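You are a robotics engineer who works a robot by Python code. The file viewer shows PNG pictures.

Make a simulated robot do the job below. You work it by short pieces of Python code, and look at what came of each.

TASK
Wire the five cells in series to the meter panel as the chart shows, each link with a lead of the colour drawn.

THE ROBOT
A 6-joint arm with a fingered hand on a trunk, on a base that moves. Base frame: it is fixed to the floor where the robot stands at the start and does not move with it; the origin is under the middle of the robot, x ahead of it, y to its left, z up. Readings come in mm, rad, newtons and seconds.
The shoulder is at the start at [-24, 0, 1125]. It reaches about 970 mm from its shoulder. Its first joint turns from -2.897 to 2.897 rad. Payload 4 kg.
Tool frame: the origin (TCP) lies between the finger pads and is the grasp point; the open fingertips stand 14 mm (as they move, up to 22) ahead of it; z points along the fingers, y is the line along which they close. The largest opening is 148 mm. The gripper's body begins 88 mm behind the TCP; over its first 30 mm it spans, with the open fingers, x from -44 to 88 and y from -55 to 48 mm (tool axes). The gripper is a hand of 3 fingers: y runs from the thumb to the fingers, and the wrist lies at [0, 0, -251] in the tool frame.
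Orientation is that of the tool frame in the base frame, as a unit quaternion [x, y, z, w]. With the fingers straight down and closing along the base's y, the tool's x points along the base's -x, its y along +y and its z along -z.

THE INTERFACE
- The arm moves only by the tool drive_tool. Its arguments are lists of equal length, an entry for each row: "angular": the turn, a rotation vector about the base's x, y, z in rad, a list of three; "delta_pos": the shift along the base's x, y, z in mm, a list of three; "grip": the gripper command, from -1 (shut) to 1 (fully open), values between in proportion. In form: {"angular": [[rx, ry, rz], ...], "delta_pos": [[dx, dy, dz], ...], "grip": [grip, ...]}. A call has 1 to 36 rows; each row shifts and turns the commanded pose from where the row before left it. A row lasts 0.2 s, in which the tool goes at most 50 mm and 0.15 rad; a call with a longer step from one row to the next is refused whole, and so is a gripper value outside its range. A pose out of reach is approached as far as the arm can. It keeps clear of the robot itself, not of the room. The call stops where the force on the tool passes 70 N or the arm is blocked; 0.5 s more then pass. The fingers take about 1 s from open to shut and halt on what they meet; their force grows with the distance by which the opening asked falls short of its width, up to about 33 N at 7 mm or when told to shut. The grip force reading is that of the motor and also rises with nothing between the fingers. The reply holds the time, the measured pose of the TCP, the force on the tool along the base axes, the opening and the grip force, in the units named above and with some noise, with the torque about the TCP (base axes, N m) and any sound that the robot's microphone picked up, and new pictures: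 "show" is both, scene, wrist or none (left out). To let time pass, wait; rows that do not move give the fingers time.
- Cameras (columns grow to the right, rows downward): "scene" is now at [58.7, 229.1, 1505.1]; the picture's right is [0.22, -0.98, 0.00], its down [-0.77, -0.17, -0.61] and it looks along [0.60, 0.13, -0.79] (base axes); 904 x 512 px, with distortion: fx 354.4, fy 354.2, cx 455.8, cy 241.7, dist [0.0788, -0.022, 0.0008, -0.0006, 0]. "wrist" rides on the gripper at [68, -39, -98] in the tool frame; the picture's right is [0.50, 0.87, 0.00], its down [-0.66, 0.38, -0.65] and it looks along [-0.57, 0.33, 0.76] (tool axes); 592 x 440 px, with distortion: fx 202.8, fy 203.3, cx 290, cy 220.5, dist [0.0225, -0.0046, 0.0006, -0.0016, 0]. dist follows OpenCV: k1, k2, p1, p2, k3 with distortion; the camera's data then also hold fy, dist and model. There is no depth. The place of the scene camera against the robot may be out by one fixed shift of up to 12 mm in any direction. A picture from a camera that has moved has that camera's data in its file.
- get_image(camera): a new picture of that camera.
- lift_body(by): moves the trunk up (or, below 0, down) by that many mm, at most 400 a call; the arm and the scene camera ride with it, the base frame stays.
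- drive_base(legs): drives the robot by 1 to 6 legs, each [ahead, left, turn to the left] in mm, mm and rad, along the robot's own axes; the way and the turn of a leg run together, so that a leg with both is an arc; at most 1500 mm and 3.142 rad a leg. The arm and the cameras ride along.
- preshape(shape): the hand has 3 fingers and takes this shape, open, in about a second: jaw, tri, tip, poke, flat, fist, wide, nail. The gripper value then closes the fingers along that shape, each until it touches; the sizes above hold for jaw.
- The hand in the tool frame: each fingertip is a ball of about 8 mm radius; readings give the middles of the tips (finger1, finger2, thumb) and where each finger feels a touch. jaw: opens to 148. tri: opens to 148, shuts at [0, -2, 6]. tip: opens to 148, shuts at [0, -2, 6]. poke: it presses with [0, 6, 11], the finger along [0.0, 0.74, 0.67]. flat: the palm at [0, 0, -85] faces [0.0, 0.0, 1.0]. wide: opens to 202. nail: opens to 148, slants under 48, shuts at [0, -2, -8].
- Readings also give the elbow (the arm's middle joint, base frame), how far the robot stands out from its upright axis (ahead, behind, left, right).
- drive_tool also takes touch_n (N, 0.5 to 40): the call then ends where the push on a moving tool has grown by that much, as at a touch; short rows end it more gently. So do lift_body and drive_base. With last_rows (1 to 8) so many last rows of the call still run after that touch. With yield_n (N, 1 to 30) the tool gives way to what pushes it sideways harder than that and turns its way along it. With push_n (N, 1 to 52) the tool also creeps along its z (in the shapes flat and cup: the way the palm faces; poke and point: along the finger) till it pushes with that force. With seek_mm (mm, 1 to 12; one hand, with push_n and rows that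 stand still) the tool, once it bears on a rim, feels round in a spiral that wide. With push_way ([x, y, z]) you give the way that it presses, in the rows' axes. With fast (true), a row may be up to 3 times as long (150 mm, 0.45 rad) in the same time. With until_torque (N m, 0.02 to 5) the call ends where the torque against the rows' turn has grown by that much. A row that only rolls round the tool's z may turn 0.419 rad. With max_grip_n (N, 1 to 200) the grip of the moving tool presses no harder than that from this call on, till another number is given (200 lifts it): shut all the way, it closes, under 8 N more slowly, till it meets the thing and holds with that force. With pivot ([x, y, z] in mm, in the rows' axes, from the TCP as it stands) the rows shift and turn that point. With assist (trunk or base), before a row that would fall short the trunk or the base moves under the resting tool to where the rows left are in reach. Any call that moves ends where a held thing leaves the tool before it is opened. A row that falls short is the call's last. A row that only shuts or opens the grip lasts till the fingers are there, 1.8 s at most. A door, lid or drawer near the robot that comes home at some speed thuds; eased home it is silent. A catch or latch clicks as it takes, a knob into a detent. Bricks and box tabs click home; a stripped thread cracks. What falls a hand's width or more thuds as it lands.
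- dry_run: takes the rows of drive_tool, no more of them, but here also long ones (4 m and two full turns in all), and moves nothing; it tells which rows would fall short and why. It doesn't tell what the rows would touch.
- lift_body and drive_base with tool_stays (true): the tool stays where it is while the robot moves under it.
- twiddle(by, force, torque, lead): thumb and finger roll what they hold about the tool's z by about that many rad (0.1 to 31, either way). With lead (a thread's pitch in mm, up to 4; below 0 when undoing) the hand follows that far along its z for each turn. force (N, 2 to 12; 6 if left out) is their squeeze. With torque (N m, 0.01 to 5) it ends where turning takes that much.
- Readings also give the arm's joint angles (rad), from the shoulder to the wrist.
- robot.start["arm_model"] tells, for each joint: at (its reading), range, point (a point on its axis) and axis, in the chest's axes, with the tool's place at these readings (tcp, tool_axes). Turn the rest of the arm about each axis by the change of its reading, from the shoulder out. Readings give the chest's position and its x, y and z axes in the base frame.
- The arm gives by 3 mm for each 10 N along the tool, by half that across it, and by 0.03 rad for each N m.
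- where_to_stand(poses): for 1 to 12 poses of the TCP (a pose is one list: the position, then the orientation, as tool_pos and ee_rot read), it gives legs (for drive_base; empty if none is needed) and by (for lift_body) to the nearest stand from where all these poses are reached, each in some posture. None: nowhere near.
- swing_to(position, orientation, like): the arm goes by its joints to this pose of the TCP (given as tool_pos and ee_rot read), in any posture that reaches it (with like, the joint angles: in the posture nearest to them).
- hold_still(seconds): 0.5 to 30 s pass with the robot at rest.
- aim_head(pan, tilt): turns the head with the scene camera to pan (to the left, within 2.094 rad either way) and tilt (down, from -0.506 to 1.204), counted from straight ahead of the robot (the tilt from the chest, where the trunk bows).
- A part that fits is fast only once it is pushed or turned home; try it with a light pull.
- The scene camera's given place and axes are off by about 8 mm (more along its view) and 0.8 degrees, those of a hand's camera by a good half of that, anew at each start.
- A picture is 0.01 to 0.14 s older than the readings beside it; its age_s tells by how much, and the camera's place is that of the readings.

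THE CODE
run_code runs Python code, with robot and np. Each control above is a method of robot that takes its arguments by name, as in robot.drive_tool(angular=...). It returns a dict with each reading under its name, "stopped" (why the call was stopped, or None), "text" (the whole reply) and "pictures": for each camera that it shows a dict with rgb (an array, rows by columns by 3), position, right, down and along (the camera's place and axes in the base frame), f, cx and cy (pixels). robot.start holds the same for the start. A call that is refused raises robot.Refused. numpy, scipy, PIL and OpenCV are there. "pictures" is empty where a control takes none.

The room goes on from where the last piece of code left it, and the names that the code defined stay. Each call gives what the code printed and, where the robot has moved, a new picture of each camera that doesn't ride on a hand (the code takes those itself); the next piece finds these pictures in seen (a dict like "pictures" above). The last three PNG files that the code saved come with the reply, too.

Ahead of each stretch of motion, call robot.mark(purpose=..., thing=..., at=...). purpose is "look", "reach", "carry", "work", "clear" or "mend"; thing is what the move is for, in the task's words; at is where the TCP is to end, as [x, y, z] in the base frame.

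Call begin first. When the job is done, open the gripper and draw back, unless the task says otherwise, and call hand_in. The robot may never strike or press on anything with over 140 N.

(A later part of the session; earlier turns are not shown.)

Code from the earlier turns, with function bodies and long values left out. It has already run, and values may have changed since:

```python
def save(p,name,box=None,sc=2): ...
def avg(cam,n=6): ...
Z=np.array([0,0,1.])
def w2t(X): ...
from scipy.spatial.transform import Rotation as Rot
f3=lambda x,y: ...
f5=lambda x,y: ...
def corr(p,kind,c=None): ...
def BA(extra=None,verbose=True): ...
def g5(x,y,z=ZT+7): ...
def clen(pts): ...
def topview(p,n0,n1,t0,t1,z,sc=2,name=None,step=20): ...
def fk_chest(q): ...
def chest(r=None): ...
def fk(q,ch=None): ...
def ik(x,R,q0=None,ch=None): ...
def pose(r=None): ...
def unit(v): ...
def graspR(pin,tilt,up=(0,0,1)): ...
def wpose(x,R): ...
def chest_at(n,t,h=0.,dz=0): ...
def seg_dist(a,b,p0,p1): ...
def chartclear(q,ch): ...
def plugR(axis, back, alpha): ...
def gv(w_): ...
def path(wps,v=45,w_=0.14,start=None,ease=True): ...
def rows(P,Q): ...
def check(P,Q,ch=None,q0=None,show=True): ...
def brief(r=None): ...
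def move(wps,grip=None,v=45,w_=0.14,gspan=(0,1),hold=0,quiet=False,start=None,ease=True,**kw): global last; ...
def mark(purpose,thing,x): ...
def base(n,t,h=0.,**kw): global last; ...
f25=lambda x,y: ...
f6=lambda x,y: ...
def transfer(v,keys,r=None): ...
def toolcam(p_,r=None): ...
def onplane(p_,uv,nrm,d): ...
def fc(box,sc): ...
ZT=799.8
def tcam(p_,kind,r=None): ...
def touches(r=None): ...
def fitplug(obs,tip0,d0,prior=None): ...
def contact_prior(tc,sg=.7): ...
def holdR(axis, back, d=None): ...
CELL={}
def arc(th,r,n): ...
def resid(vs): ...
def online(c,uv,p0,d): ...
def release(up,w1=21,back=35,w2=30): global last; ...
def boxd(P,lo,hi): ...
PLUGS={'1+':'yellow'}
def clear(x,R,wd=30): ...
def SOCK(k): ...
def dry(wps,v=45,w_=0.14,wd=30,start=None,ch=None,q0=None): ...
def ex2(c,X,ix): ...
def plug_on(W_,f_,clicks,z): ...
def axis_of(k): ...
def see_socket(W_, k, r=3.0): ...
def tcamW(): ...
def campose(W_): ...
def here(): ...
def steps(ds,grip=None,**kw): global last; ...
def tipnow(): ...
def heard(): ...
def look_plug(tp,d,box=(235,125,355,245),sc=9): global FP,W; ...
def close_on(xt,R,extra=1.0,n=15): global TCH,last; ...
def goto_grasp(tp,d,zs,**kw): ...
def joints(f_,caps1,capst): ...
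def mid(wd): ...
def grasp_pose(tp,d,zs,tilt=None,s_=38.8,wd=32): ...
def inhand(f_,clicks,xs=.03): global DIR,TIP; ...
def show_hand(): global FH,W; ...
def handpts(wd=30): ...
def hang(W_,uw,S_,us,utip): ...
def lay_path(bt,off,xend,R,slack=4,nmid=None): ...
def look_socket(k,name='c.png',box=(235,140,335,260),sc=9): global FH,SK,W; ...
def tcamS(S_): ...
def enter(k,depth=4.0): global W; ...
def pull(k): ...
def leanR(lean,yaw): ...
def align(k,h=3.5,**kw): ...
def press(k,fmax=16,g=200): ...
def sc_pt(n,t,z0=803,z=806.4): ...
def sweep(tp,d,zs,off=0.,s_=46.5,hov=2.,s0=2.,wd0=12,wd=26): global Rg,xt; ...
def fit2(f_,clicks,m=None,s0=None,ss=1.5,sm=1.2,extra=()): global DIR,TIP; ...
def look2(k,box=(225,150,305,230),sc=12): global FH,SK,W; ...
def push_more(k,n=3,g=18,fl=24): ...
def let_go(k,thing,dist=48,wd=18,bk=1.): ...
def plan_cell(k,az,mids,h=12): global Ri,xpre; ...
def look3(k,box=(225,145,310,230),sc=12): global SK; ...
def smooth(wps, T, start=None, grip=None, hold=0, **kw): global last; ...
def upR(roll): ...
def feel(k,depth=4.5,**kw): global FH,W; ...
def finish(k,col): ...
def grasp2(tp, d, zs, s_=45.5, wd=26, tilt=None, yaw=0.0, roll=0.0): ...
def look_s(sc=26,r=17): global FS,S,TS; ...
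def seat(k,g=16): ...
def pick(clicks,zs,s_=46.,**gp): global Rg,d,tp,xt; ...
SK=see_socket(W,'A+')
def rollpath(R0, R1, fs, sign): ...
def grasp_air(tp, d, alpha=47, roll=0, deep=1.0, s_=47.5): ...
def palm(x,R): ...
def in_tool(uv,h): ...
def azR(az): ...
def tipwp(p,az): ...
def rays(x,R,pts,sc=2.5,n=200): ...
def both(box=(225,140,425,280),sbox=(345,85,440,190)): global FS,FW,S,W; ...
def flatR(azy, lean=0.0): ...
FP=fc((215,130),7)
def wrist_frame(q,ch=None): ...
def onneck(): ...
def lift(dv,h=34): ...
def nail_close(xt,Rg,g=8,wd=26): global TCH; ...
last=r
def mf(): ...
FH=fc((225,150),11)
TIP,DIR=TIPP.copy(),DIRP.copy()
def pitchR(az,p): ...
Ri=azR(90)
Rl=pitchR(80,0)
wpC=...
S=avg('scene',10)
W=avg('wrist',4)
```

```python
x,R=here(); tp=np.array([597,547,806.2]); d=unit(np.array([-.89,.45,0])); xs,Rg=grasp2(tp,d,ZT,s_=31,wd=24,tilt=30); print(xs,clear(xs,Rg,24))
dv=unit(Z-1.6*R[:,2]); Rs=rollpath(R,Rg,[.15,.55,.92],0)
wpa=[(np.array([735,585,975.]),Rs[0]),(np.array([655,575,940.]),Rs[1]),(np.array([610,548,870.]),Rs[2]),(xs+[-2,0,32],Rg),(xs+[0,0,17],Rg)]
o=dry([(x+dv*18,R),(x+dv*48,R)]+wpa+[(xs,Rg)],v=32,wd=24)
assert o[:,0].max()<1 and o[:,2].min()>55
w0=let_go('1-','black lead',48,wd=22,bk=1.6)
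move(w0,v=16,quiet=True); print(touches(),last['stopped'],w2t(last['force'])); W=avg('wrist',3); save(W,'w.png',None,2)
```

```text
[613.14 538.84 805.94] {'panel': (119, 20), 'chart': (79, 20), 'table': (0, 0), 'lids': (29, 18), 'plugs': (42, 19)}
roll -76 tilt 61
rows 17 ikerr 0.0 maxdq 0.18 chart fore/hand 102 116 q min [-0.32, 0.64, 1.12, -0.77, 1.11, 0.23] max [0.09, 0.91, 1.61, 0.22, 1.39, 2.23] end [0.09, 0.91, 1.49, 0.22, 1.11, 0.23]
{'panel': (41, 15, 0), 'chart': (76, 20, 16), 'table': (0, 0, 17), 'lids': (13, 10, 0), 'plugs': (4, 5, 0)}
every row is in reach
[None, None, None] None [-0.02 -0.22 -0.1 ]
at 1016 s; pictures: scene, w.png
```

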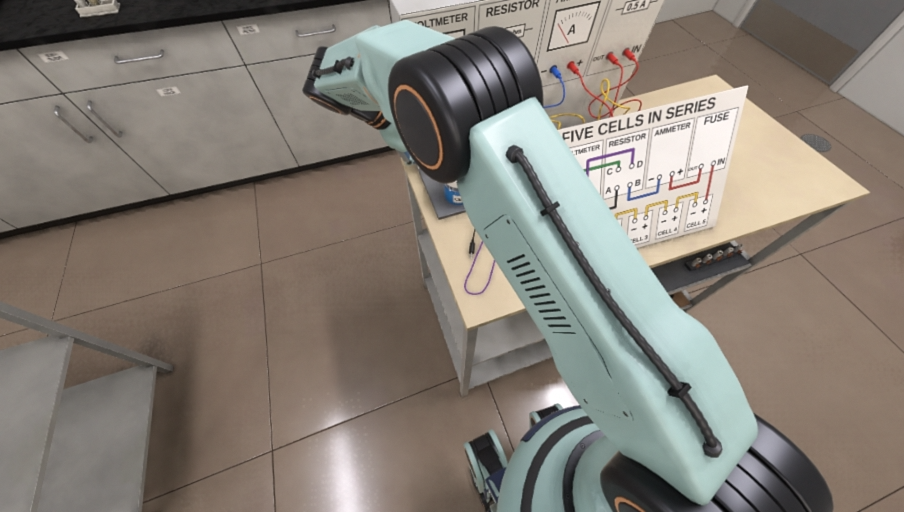

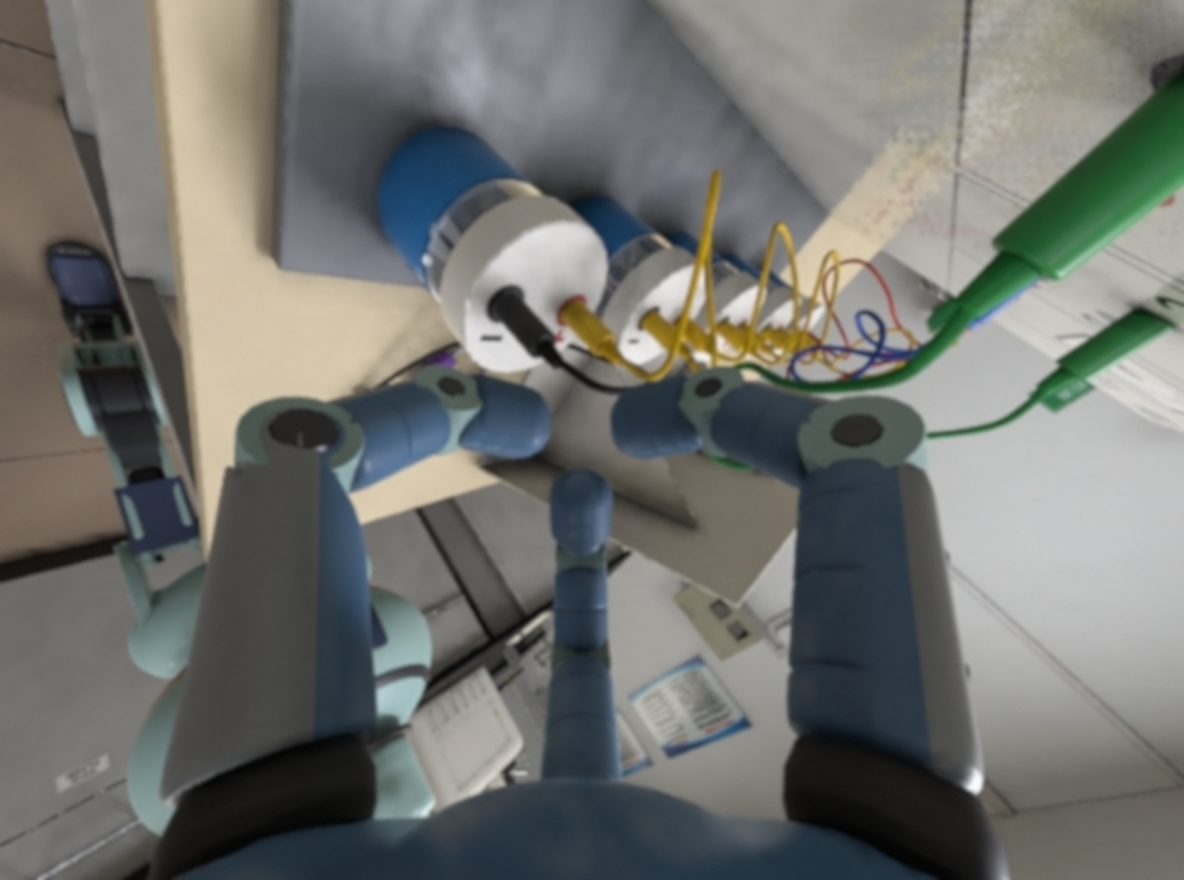

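```python
mark('reach','black lead',xs); move(wpa,grip=gv(24),v=32,hold=1)
look_plug(tp,d,(205,125,385,285),6); topview(corr(W,'w'),560,700,450,600,804,7,'t.png',10)
```

```text
t=1019.4 x [610.99 537.07 820.9 ] z [-0.445, 0.224, -0.867] y [0.776, -0.388, -0.498] F [ 0.1  -0.41 -0.1 ] w 23.1 gf 0.1 tips [[16.7, 9.9, -8.6], [-17.1, 8.7, -8.6], [-0.7, -20.5, -7.9]] stop None
  | joints allow a turn about the tool's z of: [2.618, -3.142]
  | stops so far: 1
pred {'tip': [462.0, 407.0], 'front': [566.0, 497.0], 'back': [749.0, 654.0], 'rel': [820.0, 715.0]}
at 1019 s; pictures: scene, c.png, t.png
```

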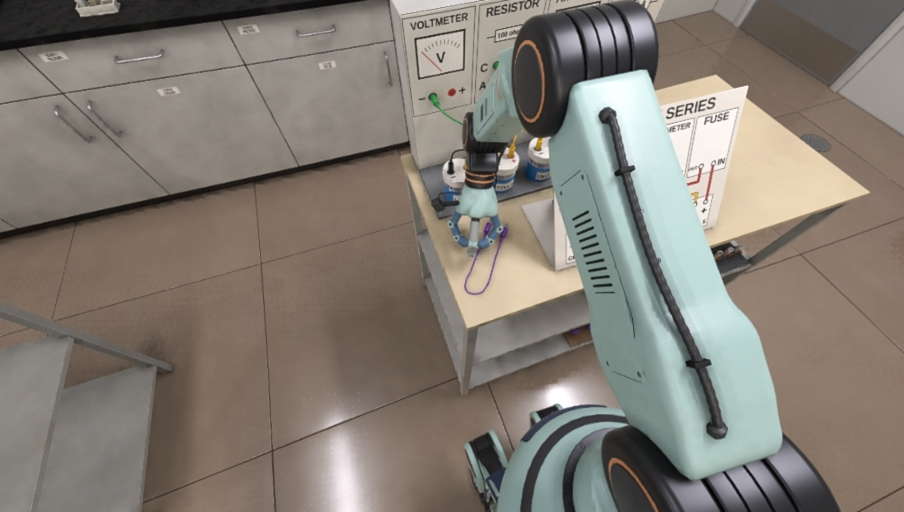

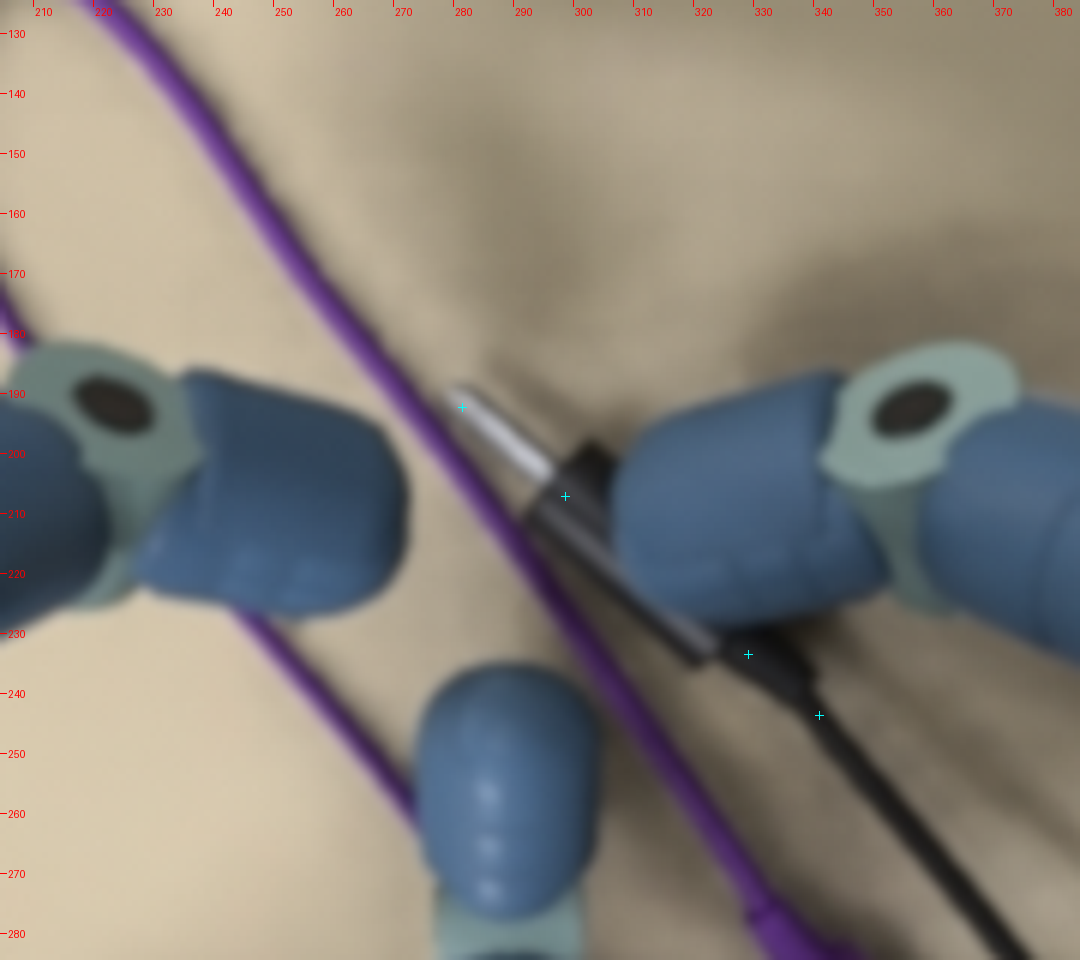

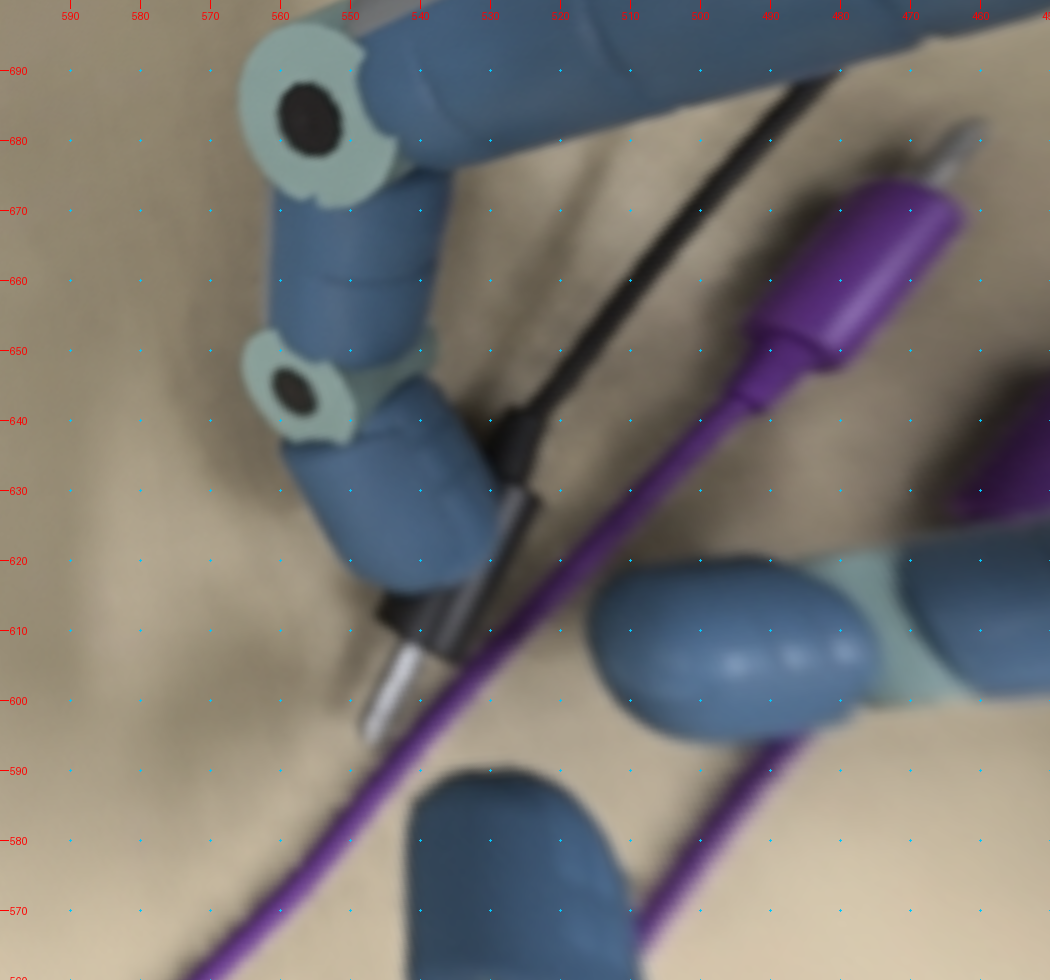

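```python
tp,d2=plug_on(W,FP,{'tip':(452,392),'front':(560,482),'back':(735,628),'rel':(805,690)},ZT)
xs,_=grasp2(tp,d,ZT,s_=33,wd=24,tilt=30); xs[2]=811.6; x=np.mean([here()[0] for i in range(4)],0); e=xs-x; print(e); mark('work','black lead',xs+[-2,42,0])
steps([e*.45,e*.3,e*.25],touch_n=2.5); print(here()[0],touches(),w2t(last['force']),last['stopped'])
e=np.array([-1,42,0.]); steps([e/7]*7,touch_n=5); print(here()[0],touches(),w2t(last['force']),last['stopped'])
W=avg('wrist',4); topview(corr(W,'w'),560,700,460,610,804,7,'t.png',10); save(W,'w.png',(180,100,420,300),5)
```

```text
plug tip [595.18 548.67 806.2 ] dir [-0.9   0.44 -0.  ] scale 0.97
[ 2.18  0.42 -9.47]
[613.24 540.   811.77] [None, None, None] [0.69 0.17 1.3 ] None
[613.79 581.98 813.67] [None, None, None] [-0.1  1.  -0.3] None
at 1023 s; pictures: scene, t.png, w.png
```

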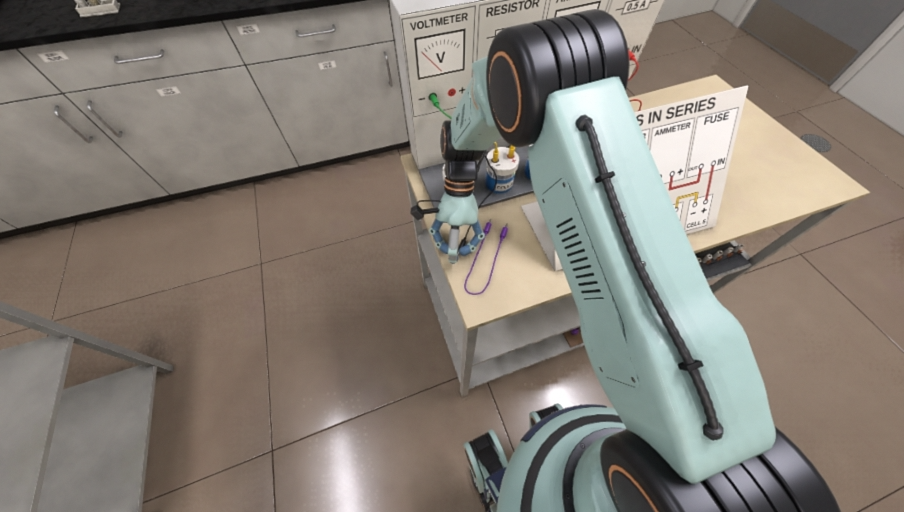

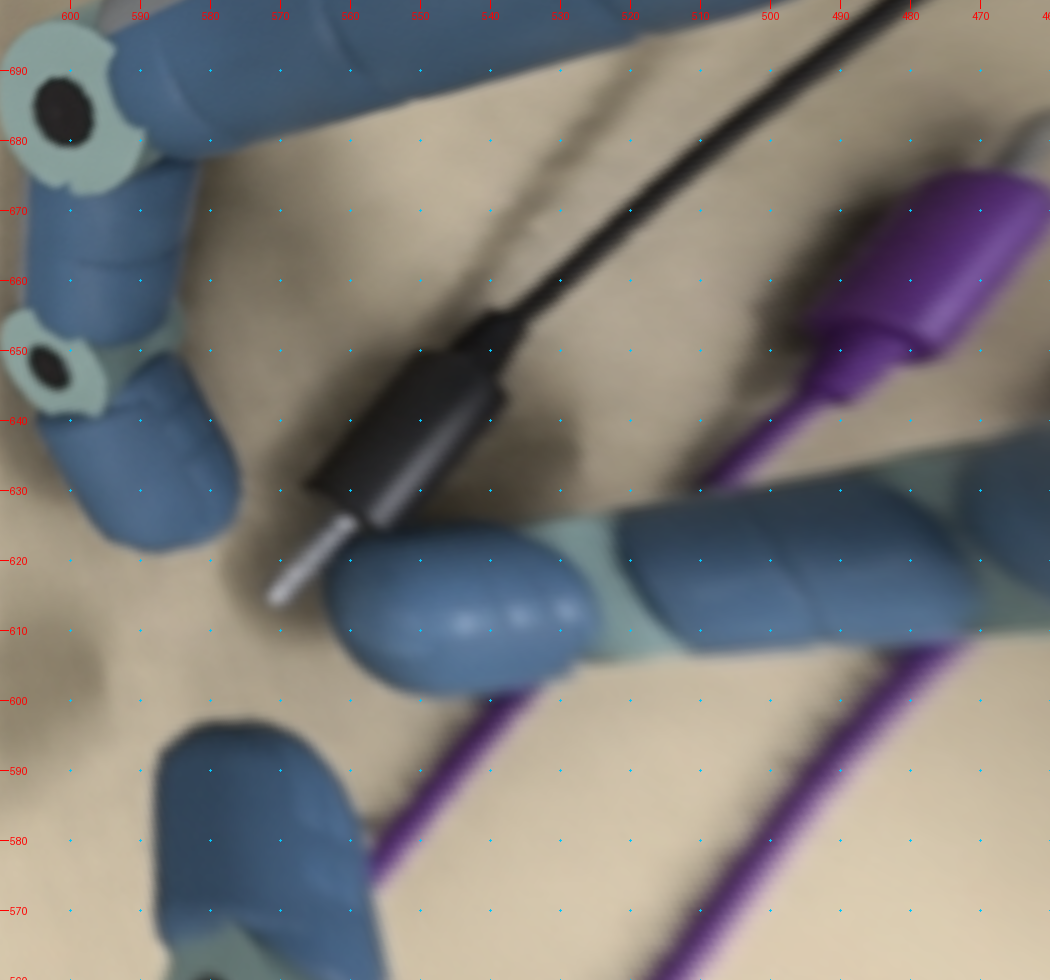

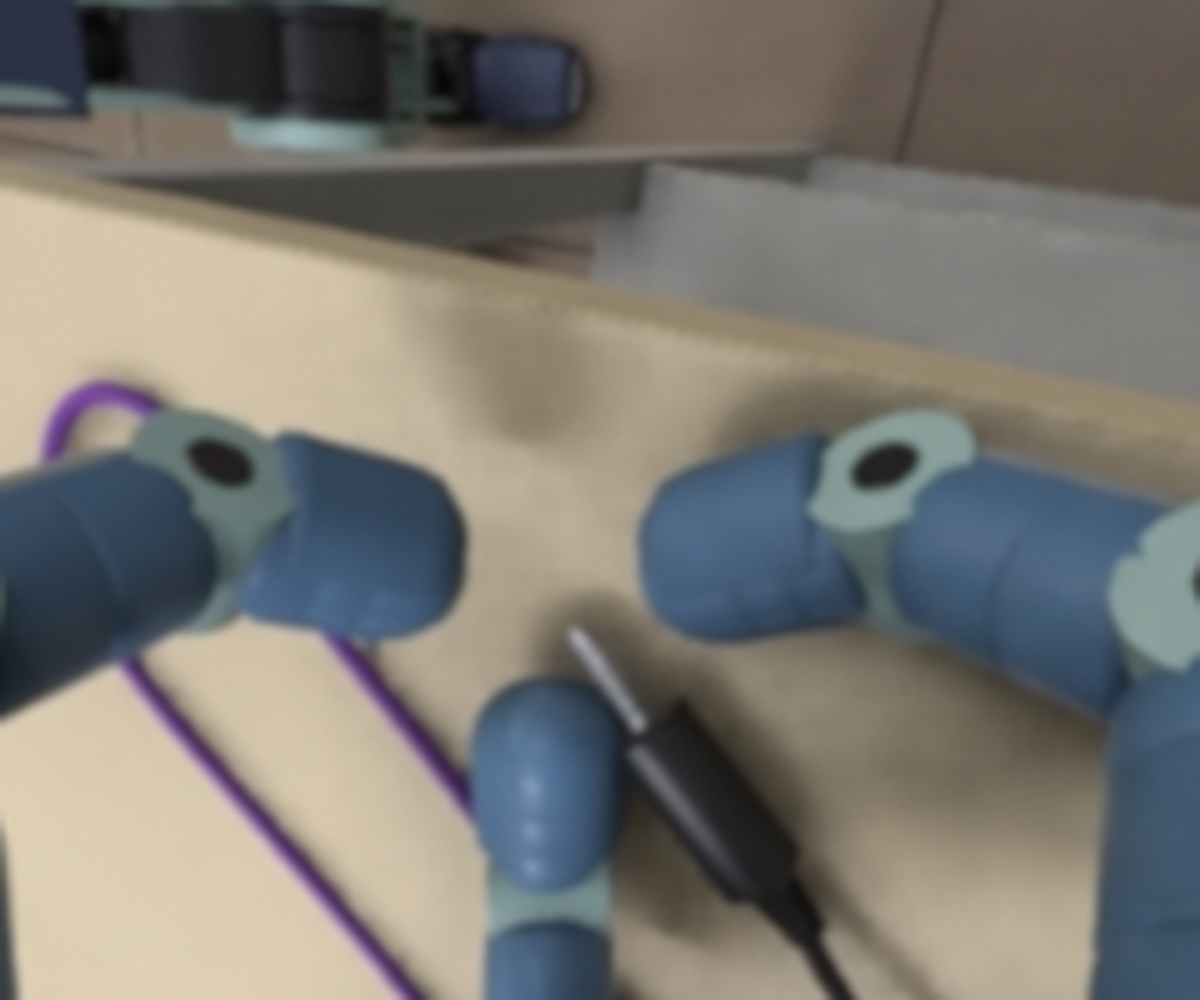

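```python
FW5=fc((180,100),5); tp,d=plug_on(W,FW5,{'tip':(572,628),'front':(645,735),'back':(772,880),'rel':(812,940)},ZT)
for yaw in (0,8,14,20):
    xt,Rg=grasp2(tp,d,ZT,s_=47,wd=18,tilt=30,yaw=yaw); Hp=handpts(18); J=xt+Hp[6,:3]@Rg.T
    print(yaw,xt,clear(xt,Rg,18),'joint',J,'to strand %.1f'%((J[0]-636)*.76+(J[1]-504)*.65))
x,R=here(); xt,Rg=grasp2(tp,d,ZT,s_=47,wd=18,tilt=30,yaw=10)
o=dry([(x+[2,-2,12],R),(xt+[-6,4,16],Rg),(xt+[0,0,10],Rg),(xt,Rg)],v=12,wd=18)
```

```text
plug tip [615.02 571.95 806.2 ] dir [-0.77  0.64 -0.  ] scale 1.00
0 [642.32 549.43 805.19] {'panel': (105, 20), 'chart': (78, 20), 'table': (0, 0), 'lids': (7, 4), 'plugs': (26, 19)} joint [640.65 509.27 810.23] to strand 7.0
8 [641.38 548.11 805.19] {'panel': (96, 20), 'chart': (94, 20), 'table': (0, 0), 'lids': (7, 17), 'plugs': (21, 19)} joint [645.32 508.11 810.23] to strand 9.8
14 [640.8  547.04 805.19] {'panel': (90, 20), 'chart': (105, 20), 'table': (0, 0), 'lids': (5, 17), 'plugs': (19, 19)} joint [648.9  507.67 810.23] to strand 12.2
20 [640.33 545.92 805.19] {'panel': (85, 20), 'chart': (116, 20), 'table': (0, 0), 'lids': (4, 17), 'plugs': (17, 19)} joint [652.5  507.61 810.23] to strand 14.9
rows 7 ikerr 0.0 maxdq 0.04 chart fore/hand 111 133 q min [0.01, 0.87, 1.37, 0.24, 1.1, 0.29] max [0.08, 0.96, 1.51, 0.25, 1.18, 0.29] end [0.08, 0.96, 1.37, 0.25, 1.17, 0.29]
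{'panel': (94, 20, 6), 'chart': (93, 20, 5), 'table': (0, 0, 7), 'lids': (6, 17, 7), 'plugs': (20, 19, 7)}
every row is in reach
at 1023 s; pictures: scene
```

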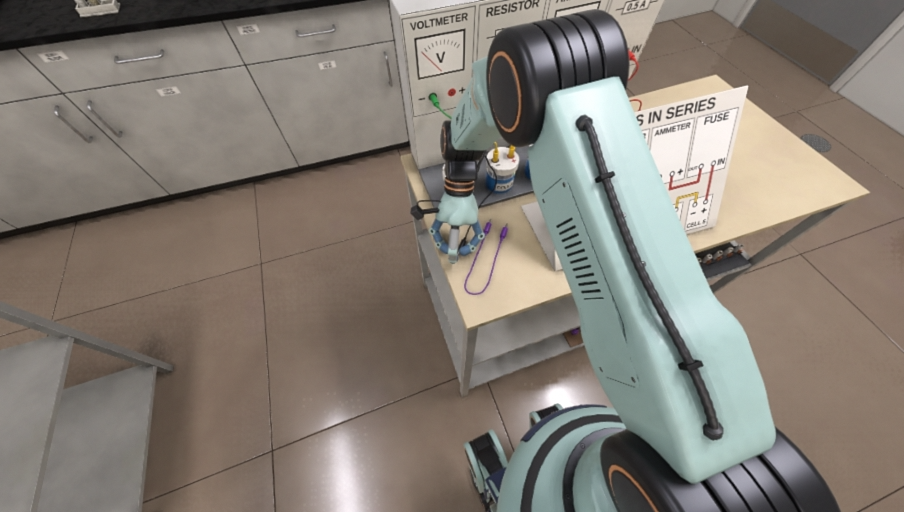

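```python
xt,Rg=grasp2(tp,d,ZT,s_=46.5,wd=18,tilt=30.5,yaw=6); mark('reach','black lead',xt)
move([(x+[3,-3,11],R),(xt+[-8,6,16],Rg),(xt+[0,0,11],Rg)],grip=gv(18),gspan=(.3,.9),v=10,start=(x,R),hold=1,touch_n=3)
look_plug(tp,d,(225,125,385,285),7); topview(corr(W,'w'),580,720,460,600,804,7,'t.png',10)
```

```text
t=1025.2 x [639.53 547.14 815.5 ] z [-0.421, 0.282, -0.862] y [0.718, -0.477, -0.506] F [-0.21 -0.34 -0.1 ] w 19.2 gf 0.1 tips [[15.4, 8.7, -9.1], [-14.7, 8.3, -9.3], [0.6, -16.8, -8.0]] stop None
  | joints allow a turn about the tool's z of: [2.618, -3.316]
  | stops so far: 1
pred {'tip': [260.0, 318.0], 'front': [377.0, 439.0], 'back': [578.0, 647.0], 'rel': [655.0, 727.0]}
at 1025 s; pictures: scene, c.png, t.png
```

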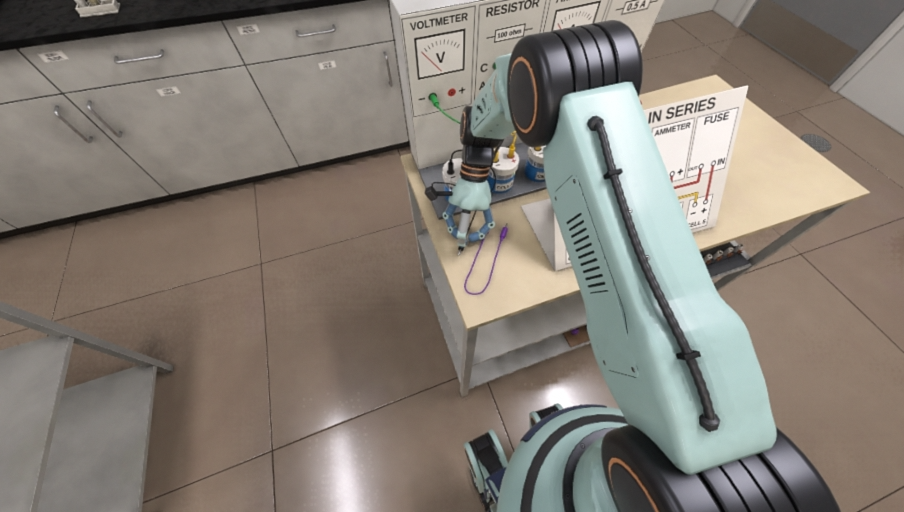

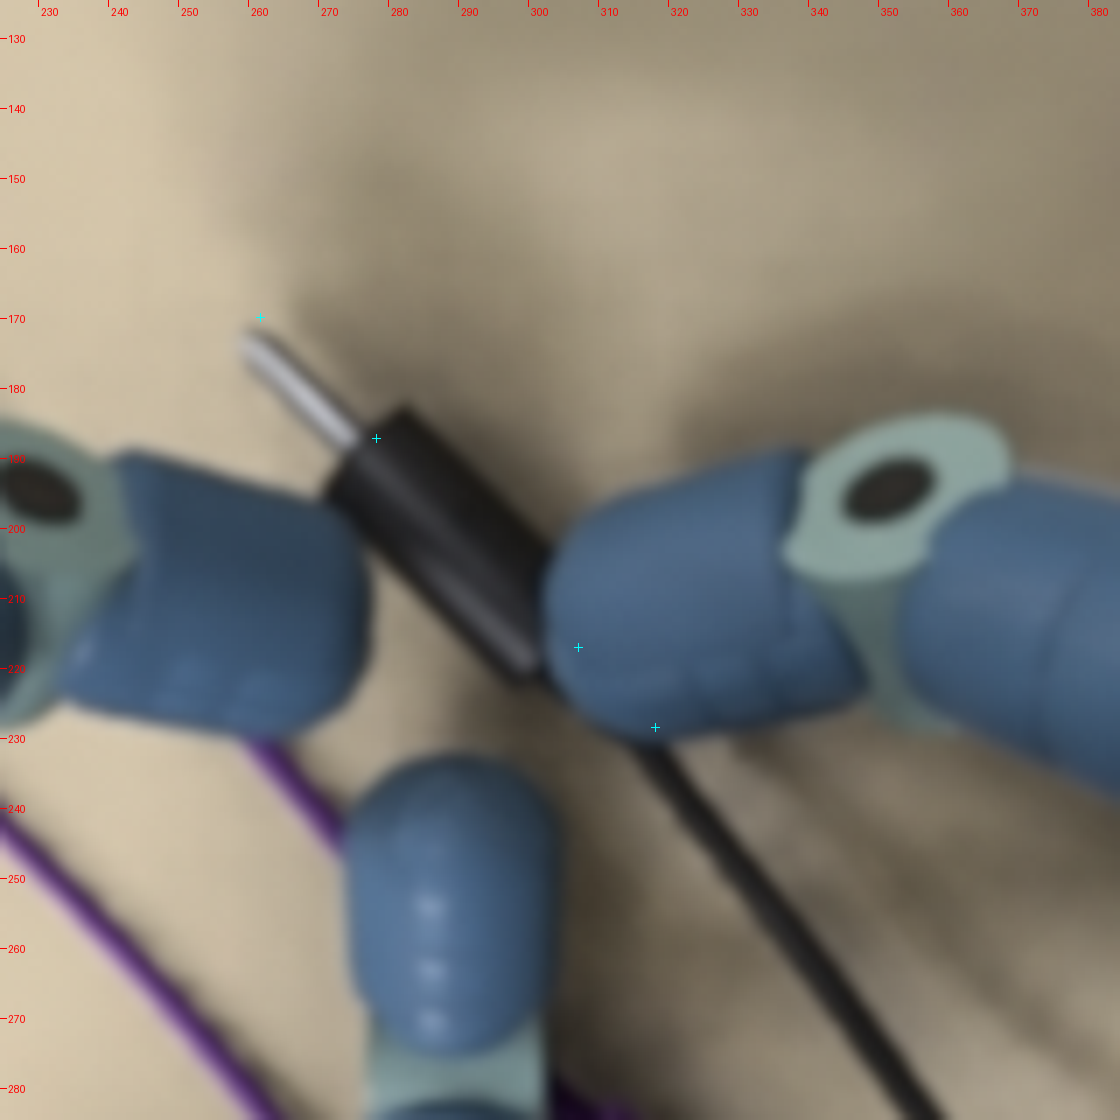

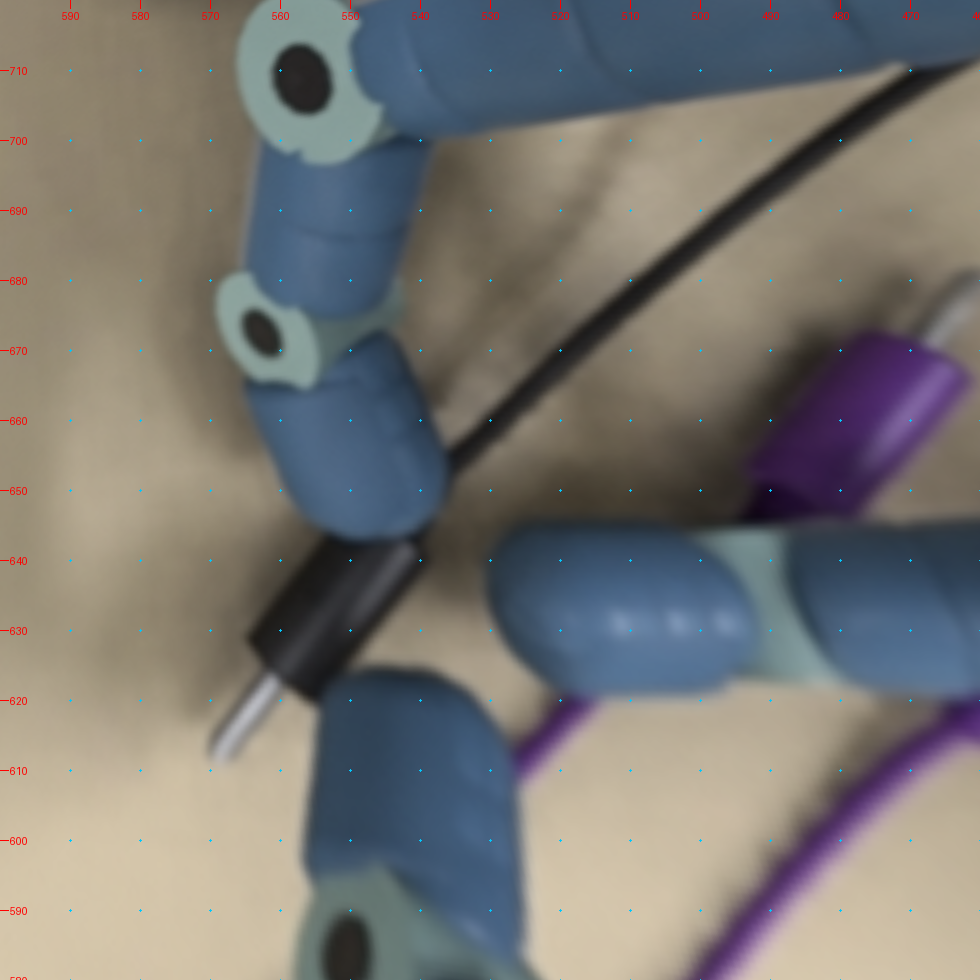

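```python
tp,d=plug_on(W,FP,{'tip':(243,336),'front':(365,452),'back':(560,645)},ZT)
xt,R2=grasp2(tp,d,ZT,s_=46,wd=19,tilt=30.5,yaw=np.degrees(np.arctan2(-Rg[1,1],-Rg[0,1])-np.arctan2(d[1],d[0]))); print(xt-here()[0],np.degrees(Rot.from_matrix(R2@Rg.T).magnitude()))
if nail_close(xt,Rg,wd=19):
    mark('carry','black lead',here()[0]+[-6,3,34]); lift((-6,3))
else: show_hand()
```

```text
plug tip [612.89 570.3  806.2 ] dir [-0.79  0.61 -0.  ] scale 0.98
[ 0.38  1.35 -9.68] 9.860574233740498e-14
down [1.93 0.79 0.42] [ 0.32 -0.43  1.1 ] [[15.2, 14.5, -0.3], [-15.6, 13.7, -0.8], None]
closed [[11.6, 6.0, -9.1], [-10.8, 5.6, -10.0], [0.3, -15.4, -10.4]] [[6.0, 3.4, -3.6], [-5.1, 4.9, -3.1], [-0.3, -9.1, -2.3]] 4.9 [-0.89  0.66  5.4 ]
t=1030.1 x [636.13 550.6  836.7 ] z [-0.422, 0.279, -0.862] y [0.718, -0.478, -0.506] F [-0.19 -0.12  0.5 ] w 6.9 gf 9.0 tips [[9.4, 3.9, -8.9], [-9.4, 4.1, -9.2], [-0.1, -7.9, -10.9]] stop None
  | touch: [[3.1, 4.1, -4.5], [-2.6, 4.4, -3.7], [0.0, -3.4, -5.4]]
  | joints allow a turn about the tool's z of: [2.618, -3.316]
  | stops so far: 1
at 1030 s; pictures: scene, c.png
```

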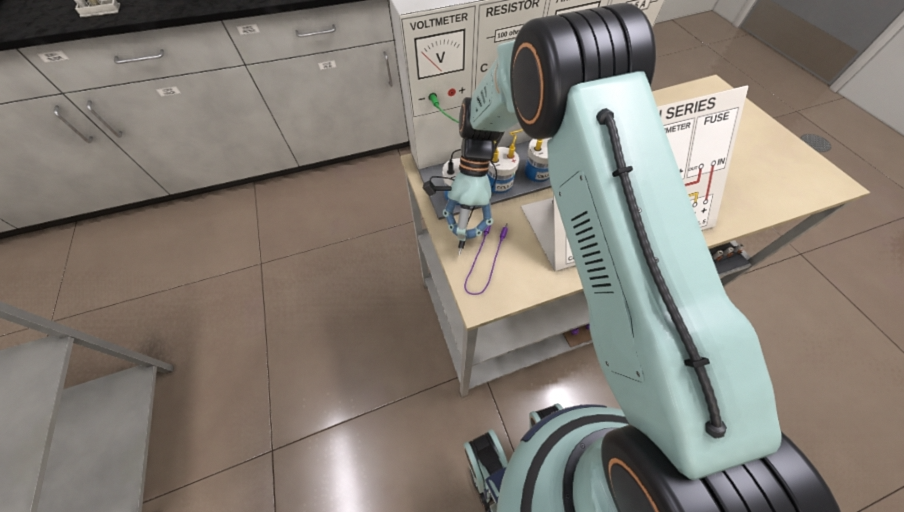

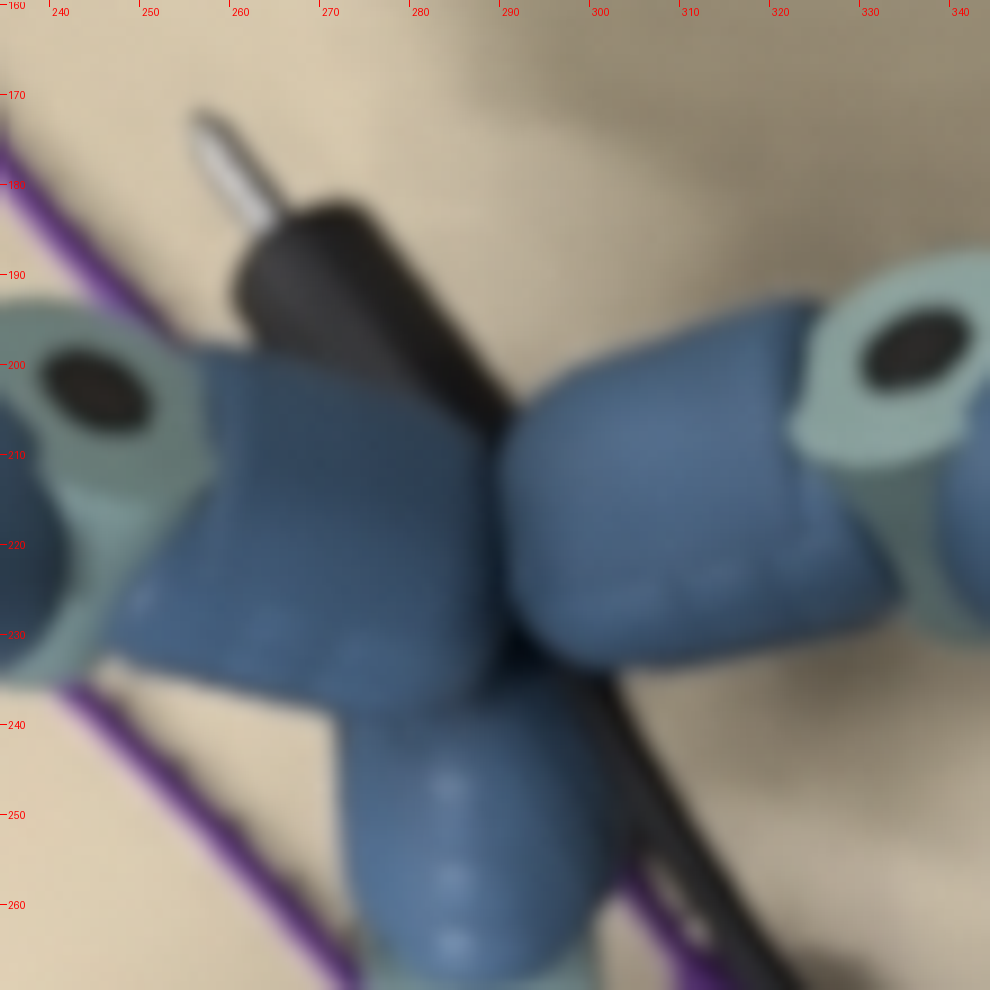

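```python
import inspect
print(TIP,DIR,touches())
show_hand()
```

```text
[ -0.82 -28.62  31.13] [-0.01 -0.68  0.74] [[3.1, 4.1, -4.5], [-2.6, 4.4, -3.7], [0.0, -3.4, -5.4]]
at 1030 s; pictures: c.png
```

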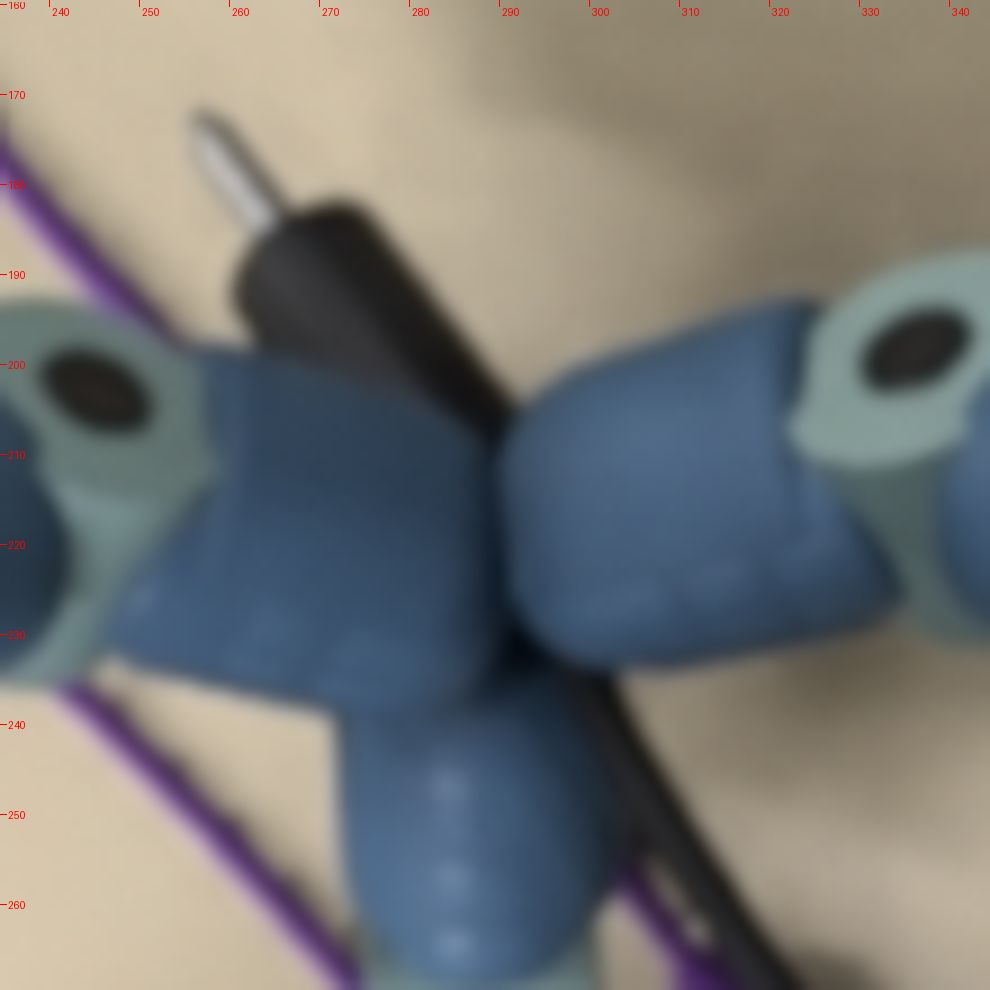

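```python
fit2(FH,{'tip':(200,118),'front':(298,255)},s0=47.5,ss=.8)
print(TIP,DIR)
S=avg('scene',4); save(S,'s.png',(100,0,700,400),2)
W=avg('wrist',3); save(W,'w.png',(0,0,592,440),2)
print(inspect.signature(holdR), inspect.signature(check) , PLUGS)
print(pose(), last['joint_angles'] if 'joint_angles' in last else last.keys())
```

```text
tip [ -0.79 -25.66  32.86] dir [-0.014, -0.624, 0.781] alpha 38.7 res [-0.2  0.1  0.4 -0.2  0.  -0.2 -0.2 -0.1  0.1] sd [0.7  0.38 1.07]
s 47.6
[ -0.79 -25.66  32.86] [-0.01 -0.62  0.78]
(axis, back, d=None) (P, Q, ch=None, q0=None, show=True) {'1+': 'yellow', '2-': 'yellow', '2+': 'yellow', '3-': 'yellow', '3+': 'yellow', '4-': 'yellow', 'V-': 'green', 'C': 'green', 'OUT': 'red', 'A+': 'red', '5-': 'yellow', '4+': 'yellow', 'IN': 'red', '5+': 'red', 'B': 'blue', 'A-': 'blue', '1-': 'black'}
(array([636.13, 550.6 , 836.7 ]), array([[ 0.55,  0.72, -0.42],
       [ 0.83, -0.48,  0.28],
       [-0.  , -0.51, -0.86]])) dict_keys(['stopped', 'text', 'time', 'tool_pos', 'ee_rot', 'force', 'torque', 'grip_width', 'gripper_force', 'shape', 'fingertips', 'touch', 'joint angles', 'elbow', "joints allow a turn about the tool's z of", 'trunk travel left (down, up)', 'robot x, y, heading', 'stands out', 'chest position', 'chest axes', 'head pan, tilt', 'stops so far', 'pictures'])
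at 1030 s; pictures: s.png, w.png
```

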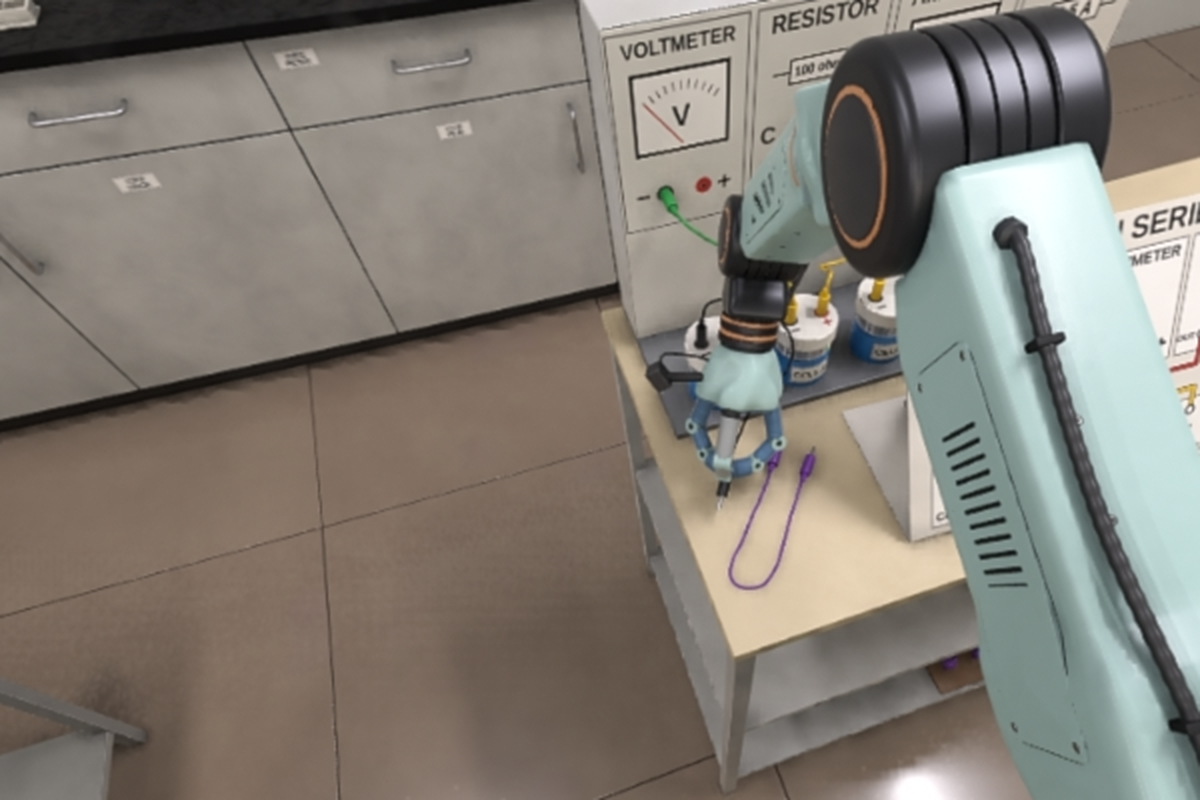

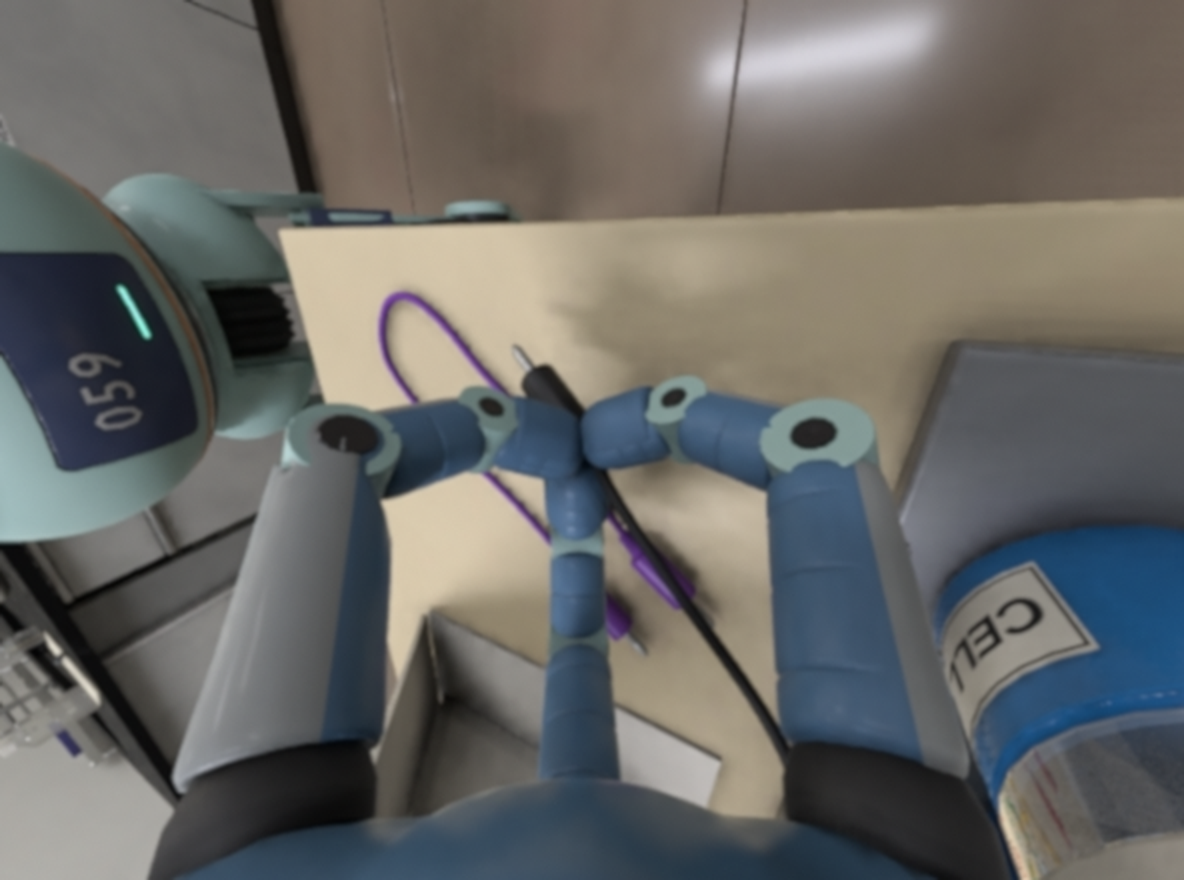

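```python
print(last['joint angles'])
for ro in (-10,-20,-28,-35,-40,-45,-52,-60,-70,-80,-90,20,35,45,60,90):
    Ru=upR(ro); x=SOCK('A')+[15.5,0,0]-Ru@TIP
    print(ro,x,clear(x,Ru,8),clear(x,Ru,20)['plugs'])
```

```text
[0.086, 0.885, 0.0, 1.429, 0.279, 1.187, 0.333]
-10 [ 863.25  384.89 1015.03] {'panel': (10, 11), 'chart': (52, 19), 'table': (198, 1), 'lids': (105, 2), 'plugs': (-7, 11)} (-8, 11)
-20 [ 863.25  384.82 1014.97] {'panel': (10, 11), 'chart': (48, 19), 'table': (194, 1), 'lids': (97, 2), 'plugs': (-1, 11)} (-1, 11)
-28 [ 863.25  384.77 1014.92] {'panel': (10, 11), 'chart': (43, 19), 'table': (189, 2), 'lids': (92, 2), 'plugs': (4, 11)} (5, 11)
-35 [ 863.25  384.73 1014.86] {'panel': (10, 11), 'chart': (34, 20), 'table': (183, 2), 'lids': (87, 2), 'plugs': (8, 11)} (9, 11)
-40 [ 863.25  384.71 1014.82] {'panel': (10, 11), 'chart': (26, 20), 'table': (180, 2), 'lids': (84, 2), 'plugs': (11, 11)} (13, 11)
-45 [ 863.25  384.69 1014.78] {'panel': (10, 11), 'chart': (17, 20), 'table': (177, 2), 'lids': (80, 2), 'plugs': (14, 11)} (15, 10)
-52 [ 863.25  384.67 1014.71] {'panel': (10, 11), 'chart': (3, 20), 'table': (172, 2), 'lids': (75, 2), 'plugs': (10, 11)} (11, 11)
-60 [ 863.25  384.66 1014.64] {'panel': (10, 11), 'chart': (-14, 20), 'table': (168, 2), 'lids': (70, 2), 'plugs': (5, 11)} (5, 11)
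-70 [ 863.25  384.66 1014.55] {'panel': (10, 11), 'chart': (-35, 20), 'table': (154, 15), 'lids': (53, 15), 'plugs': (-1, 11)} (-2, 11)
-80 [ 863.25  384.68 1014.46] {'panel': (10, 11), 'chart': (-28, 20), 'table': (133, 15), 'lids': (33, 15), 'plugs': (-6, 11)} (-9, 11)
-90 [ 863.25  384.71 1014.37] {'panel': (10, 11), 'chart': (-14, 20), 'table': (115, 15), 'lids': (14, 15), 'plugs': (-8, 11)} (-12, 11)
20 [ 863.25  385.14 1015.13] {'panel': (10, 11), 'chart': (58, 19), 'table': (195, 6), 'lids': (96, 7), 'plugs': (-3, 11)} (-3, 11)
35 [ 863.25  385.28 1015.12] {'panel': (10, 11), 'chart': (65, 19), 'table': (184, 7), 'lids': (85, 7), 'plugs': (6, 11)} (7, 11)
45 [ 863.25  385.37 1015.1 ] {'panel': (10, 11), 'chart': (72, 19), 'table': (177, 7), 'lids': (77, 7), 'plugs': (12, 11)} (14, 11)
60 [ 863.25  385.5  1015.03] {'panel': (10, 11), 'chart': (82, 19), 'table': (168, 7), 'lids': (68, 7), 'plugs': (13, 1)} (14, 0)
90 [ 863.25  385.67 1014.82] {'panel': (10, 11), 'chart': (100, 18), 'table': (158, 7), 'lids': (58, 7), 'plugs': (6, 1)} (5, 1)
at 1030 s; pictures: none, as the robot has not moved
```

```python
x,R=pose(); Ru=upR(-38)
Rs=rollpath(R,Ru,[.1,.35,.6,.85],1)
wps=[((612,550,935),Rs[0]),((606,540,1050),Rs[1]),((640,505,1145),Rs[2]),((712,440,1145),Rs[3]),((775,385,1070),Ru)]
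o=dry(wps,v=40,w_=.13,wd=8)
print(np.round(o[:,2:4].T))
```

```text
roll 150 tilt 78
rows 25 ikerr 0.0 maxdq 0.14 chart fore/hand 111 68 q min [0.09, 0.04, 1.43, 0.28, 0.85, 0.33] max [0.53, 0.88, 1.95, 1.66, 1.18, 1.77] end [0.53, 0.44, 1.86, 1.66, 0.86, 1.68]
{'panel': (98, 11, 25), 'chart': (17, 4, 25), 'table': (33, 0, 0), 'lids': (17, 4, 0), 'plugs': (40, 4, 0)}
every row is in reach
[[111. 111. 111. 125. 141. 158. 175. 193. 212. 231. 249. 267. 285. 300.
  310. 313. 307. 300. 293. 285. 277. 268. 246. 212. 173. 158.]
 [122. 115. 105. 108. 113. 119. 126. 133. 140. 148. 154. 163. 172. 180.
  185. 184. 177. 169. 161. 153. 147. 141. 126. 101.  76.  68.]]
at 1030 s; pictures: scene
```

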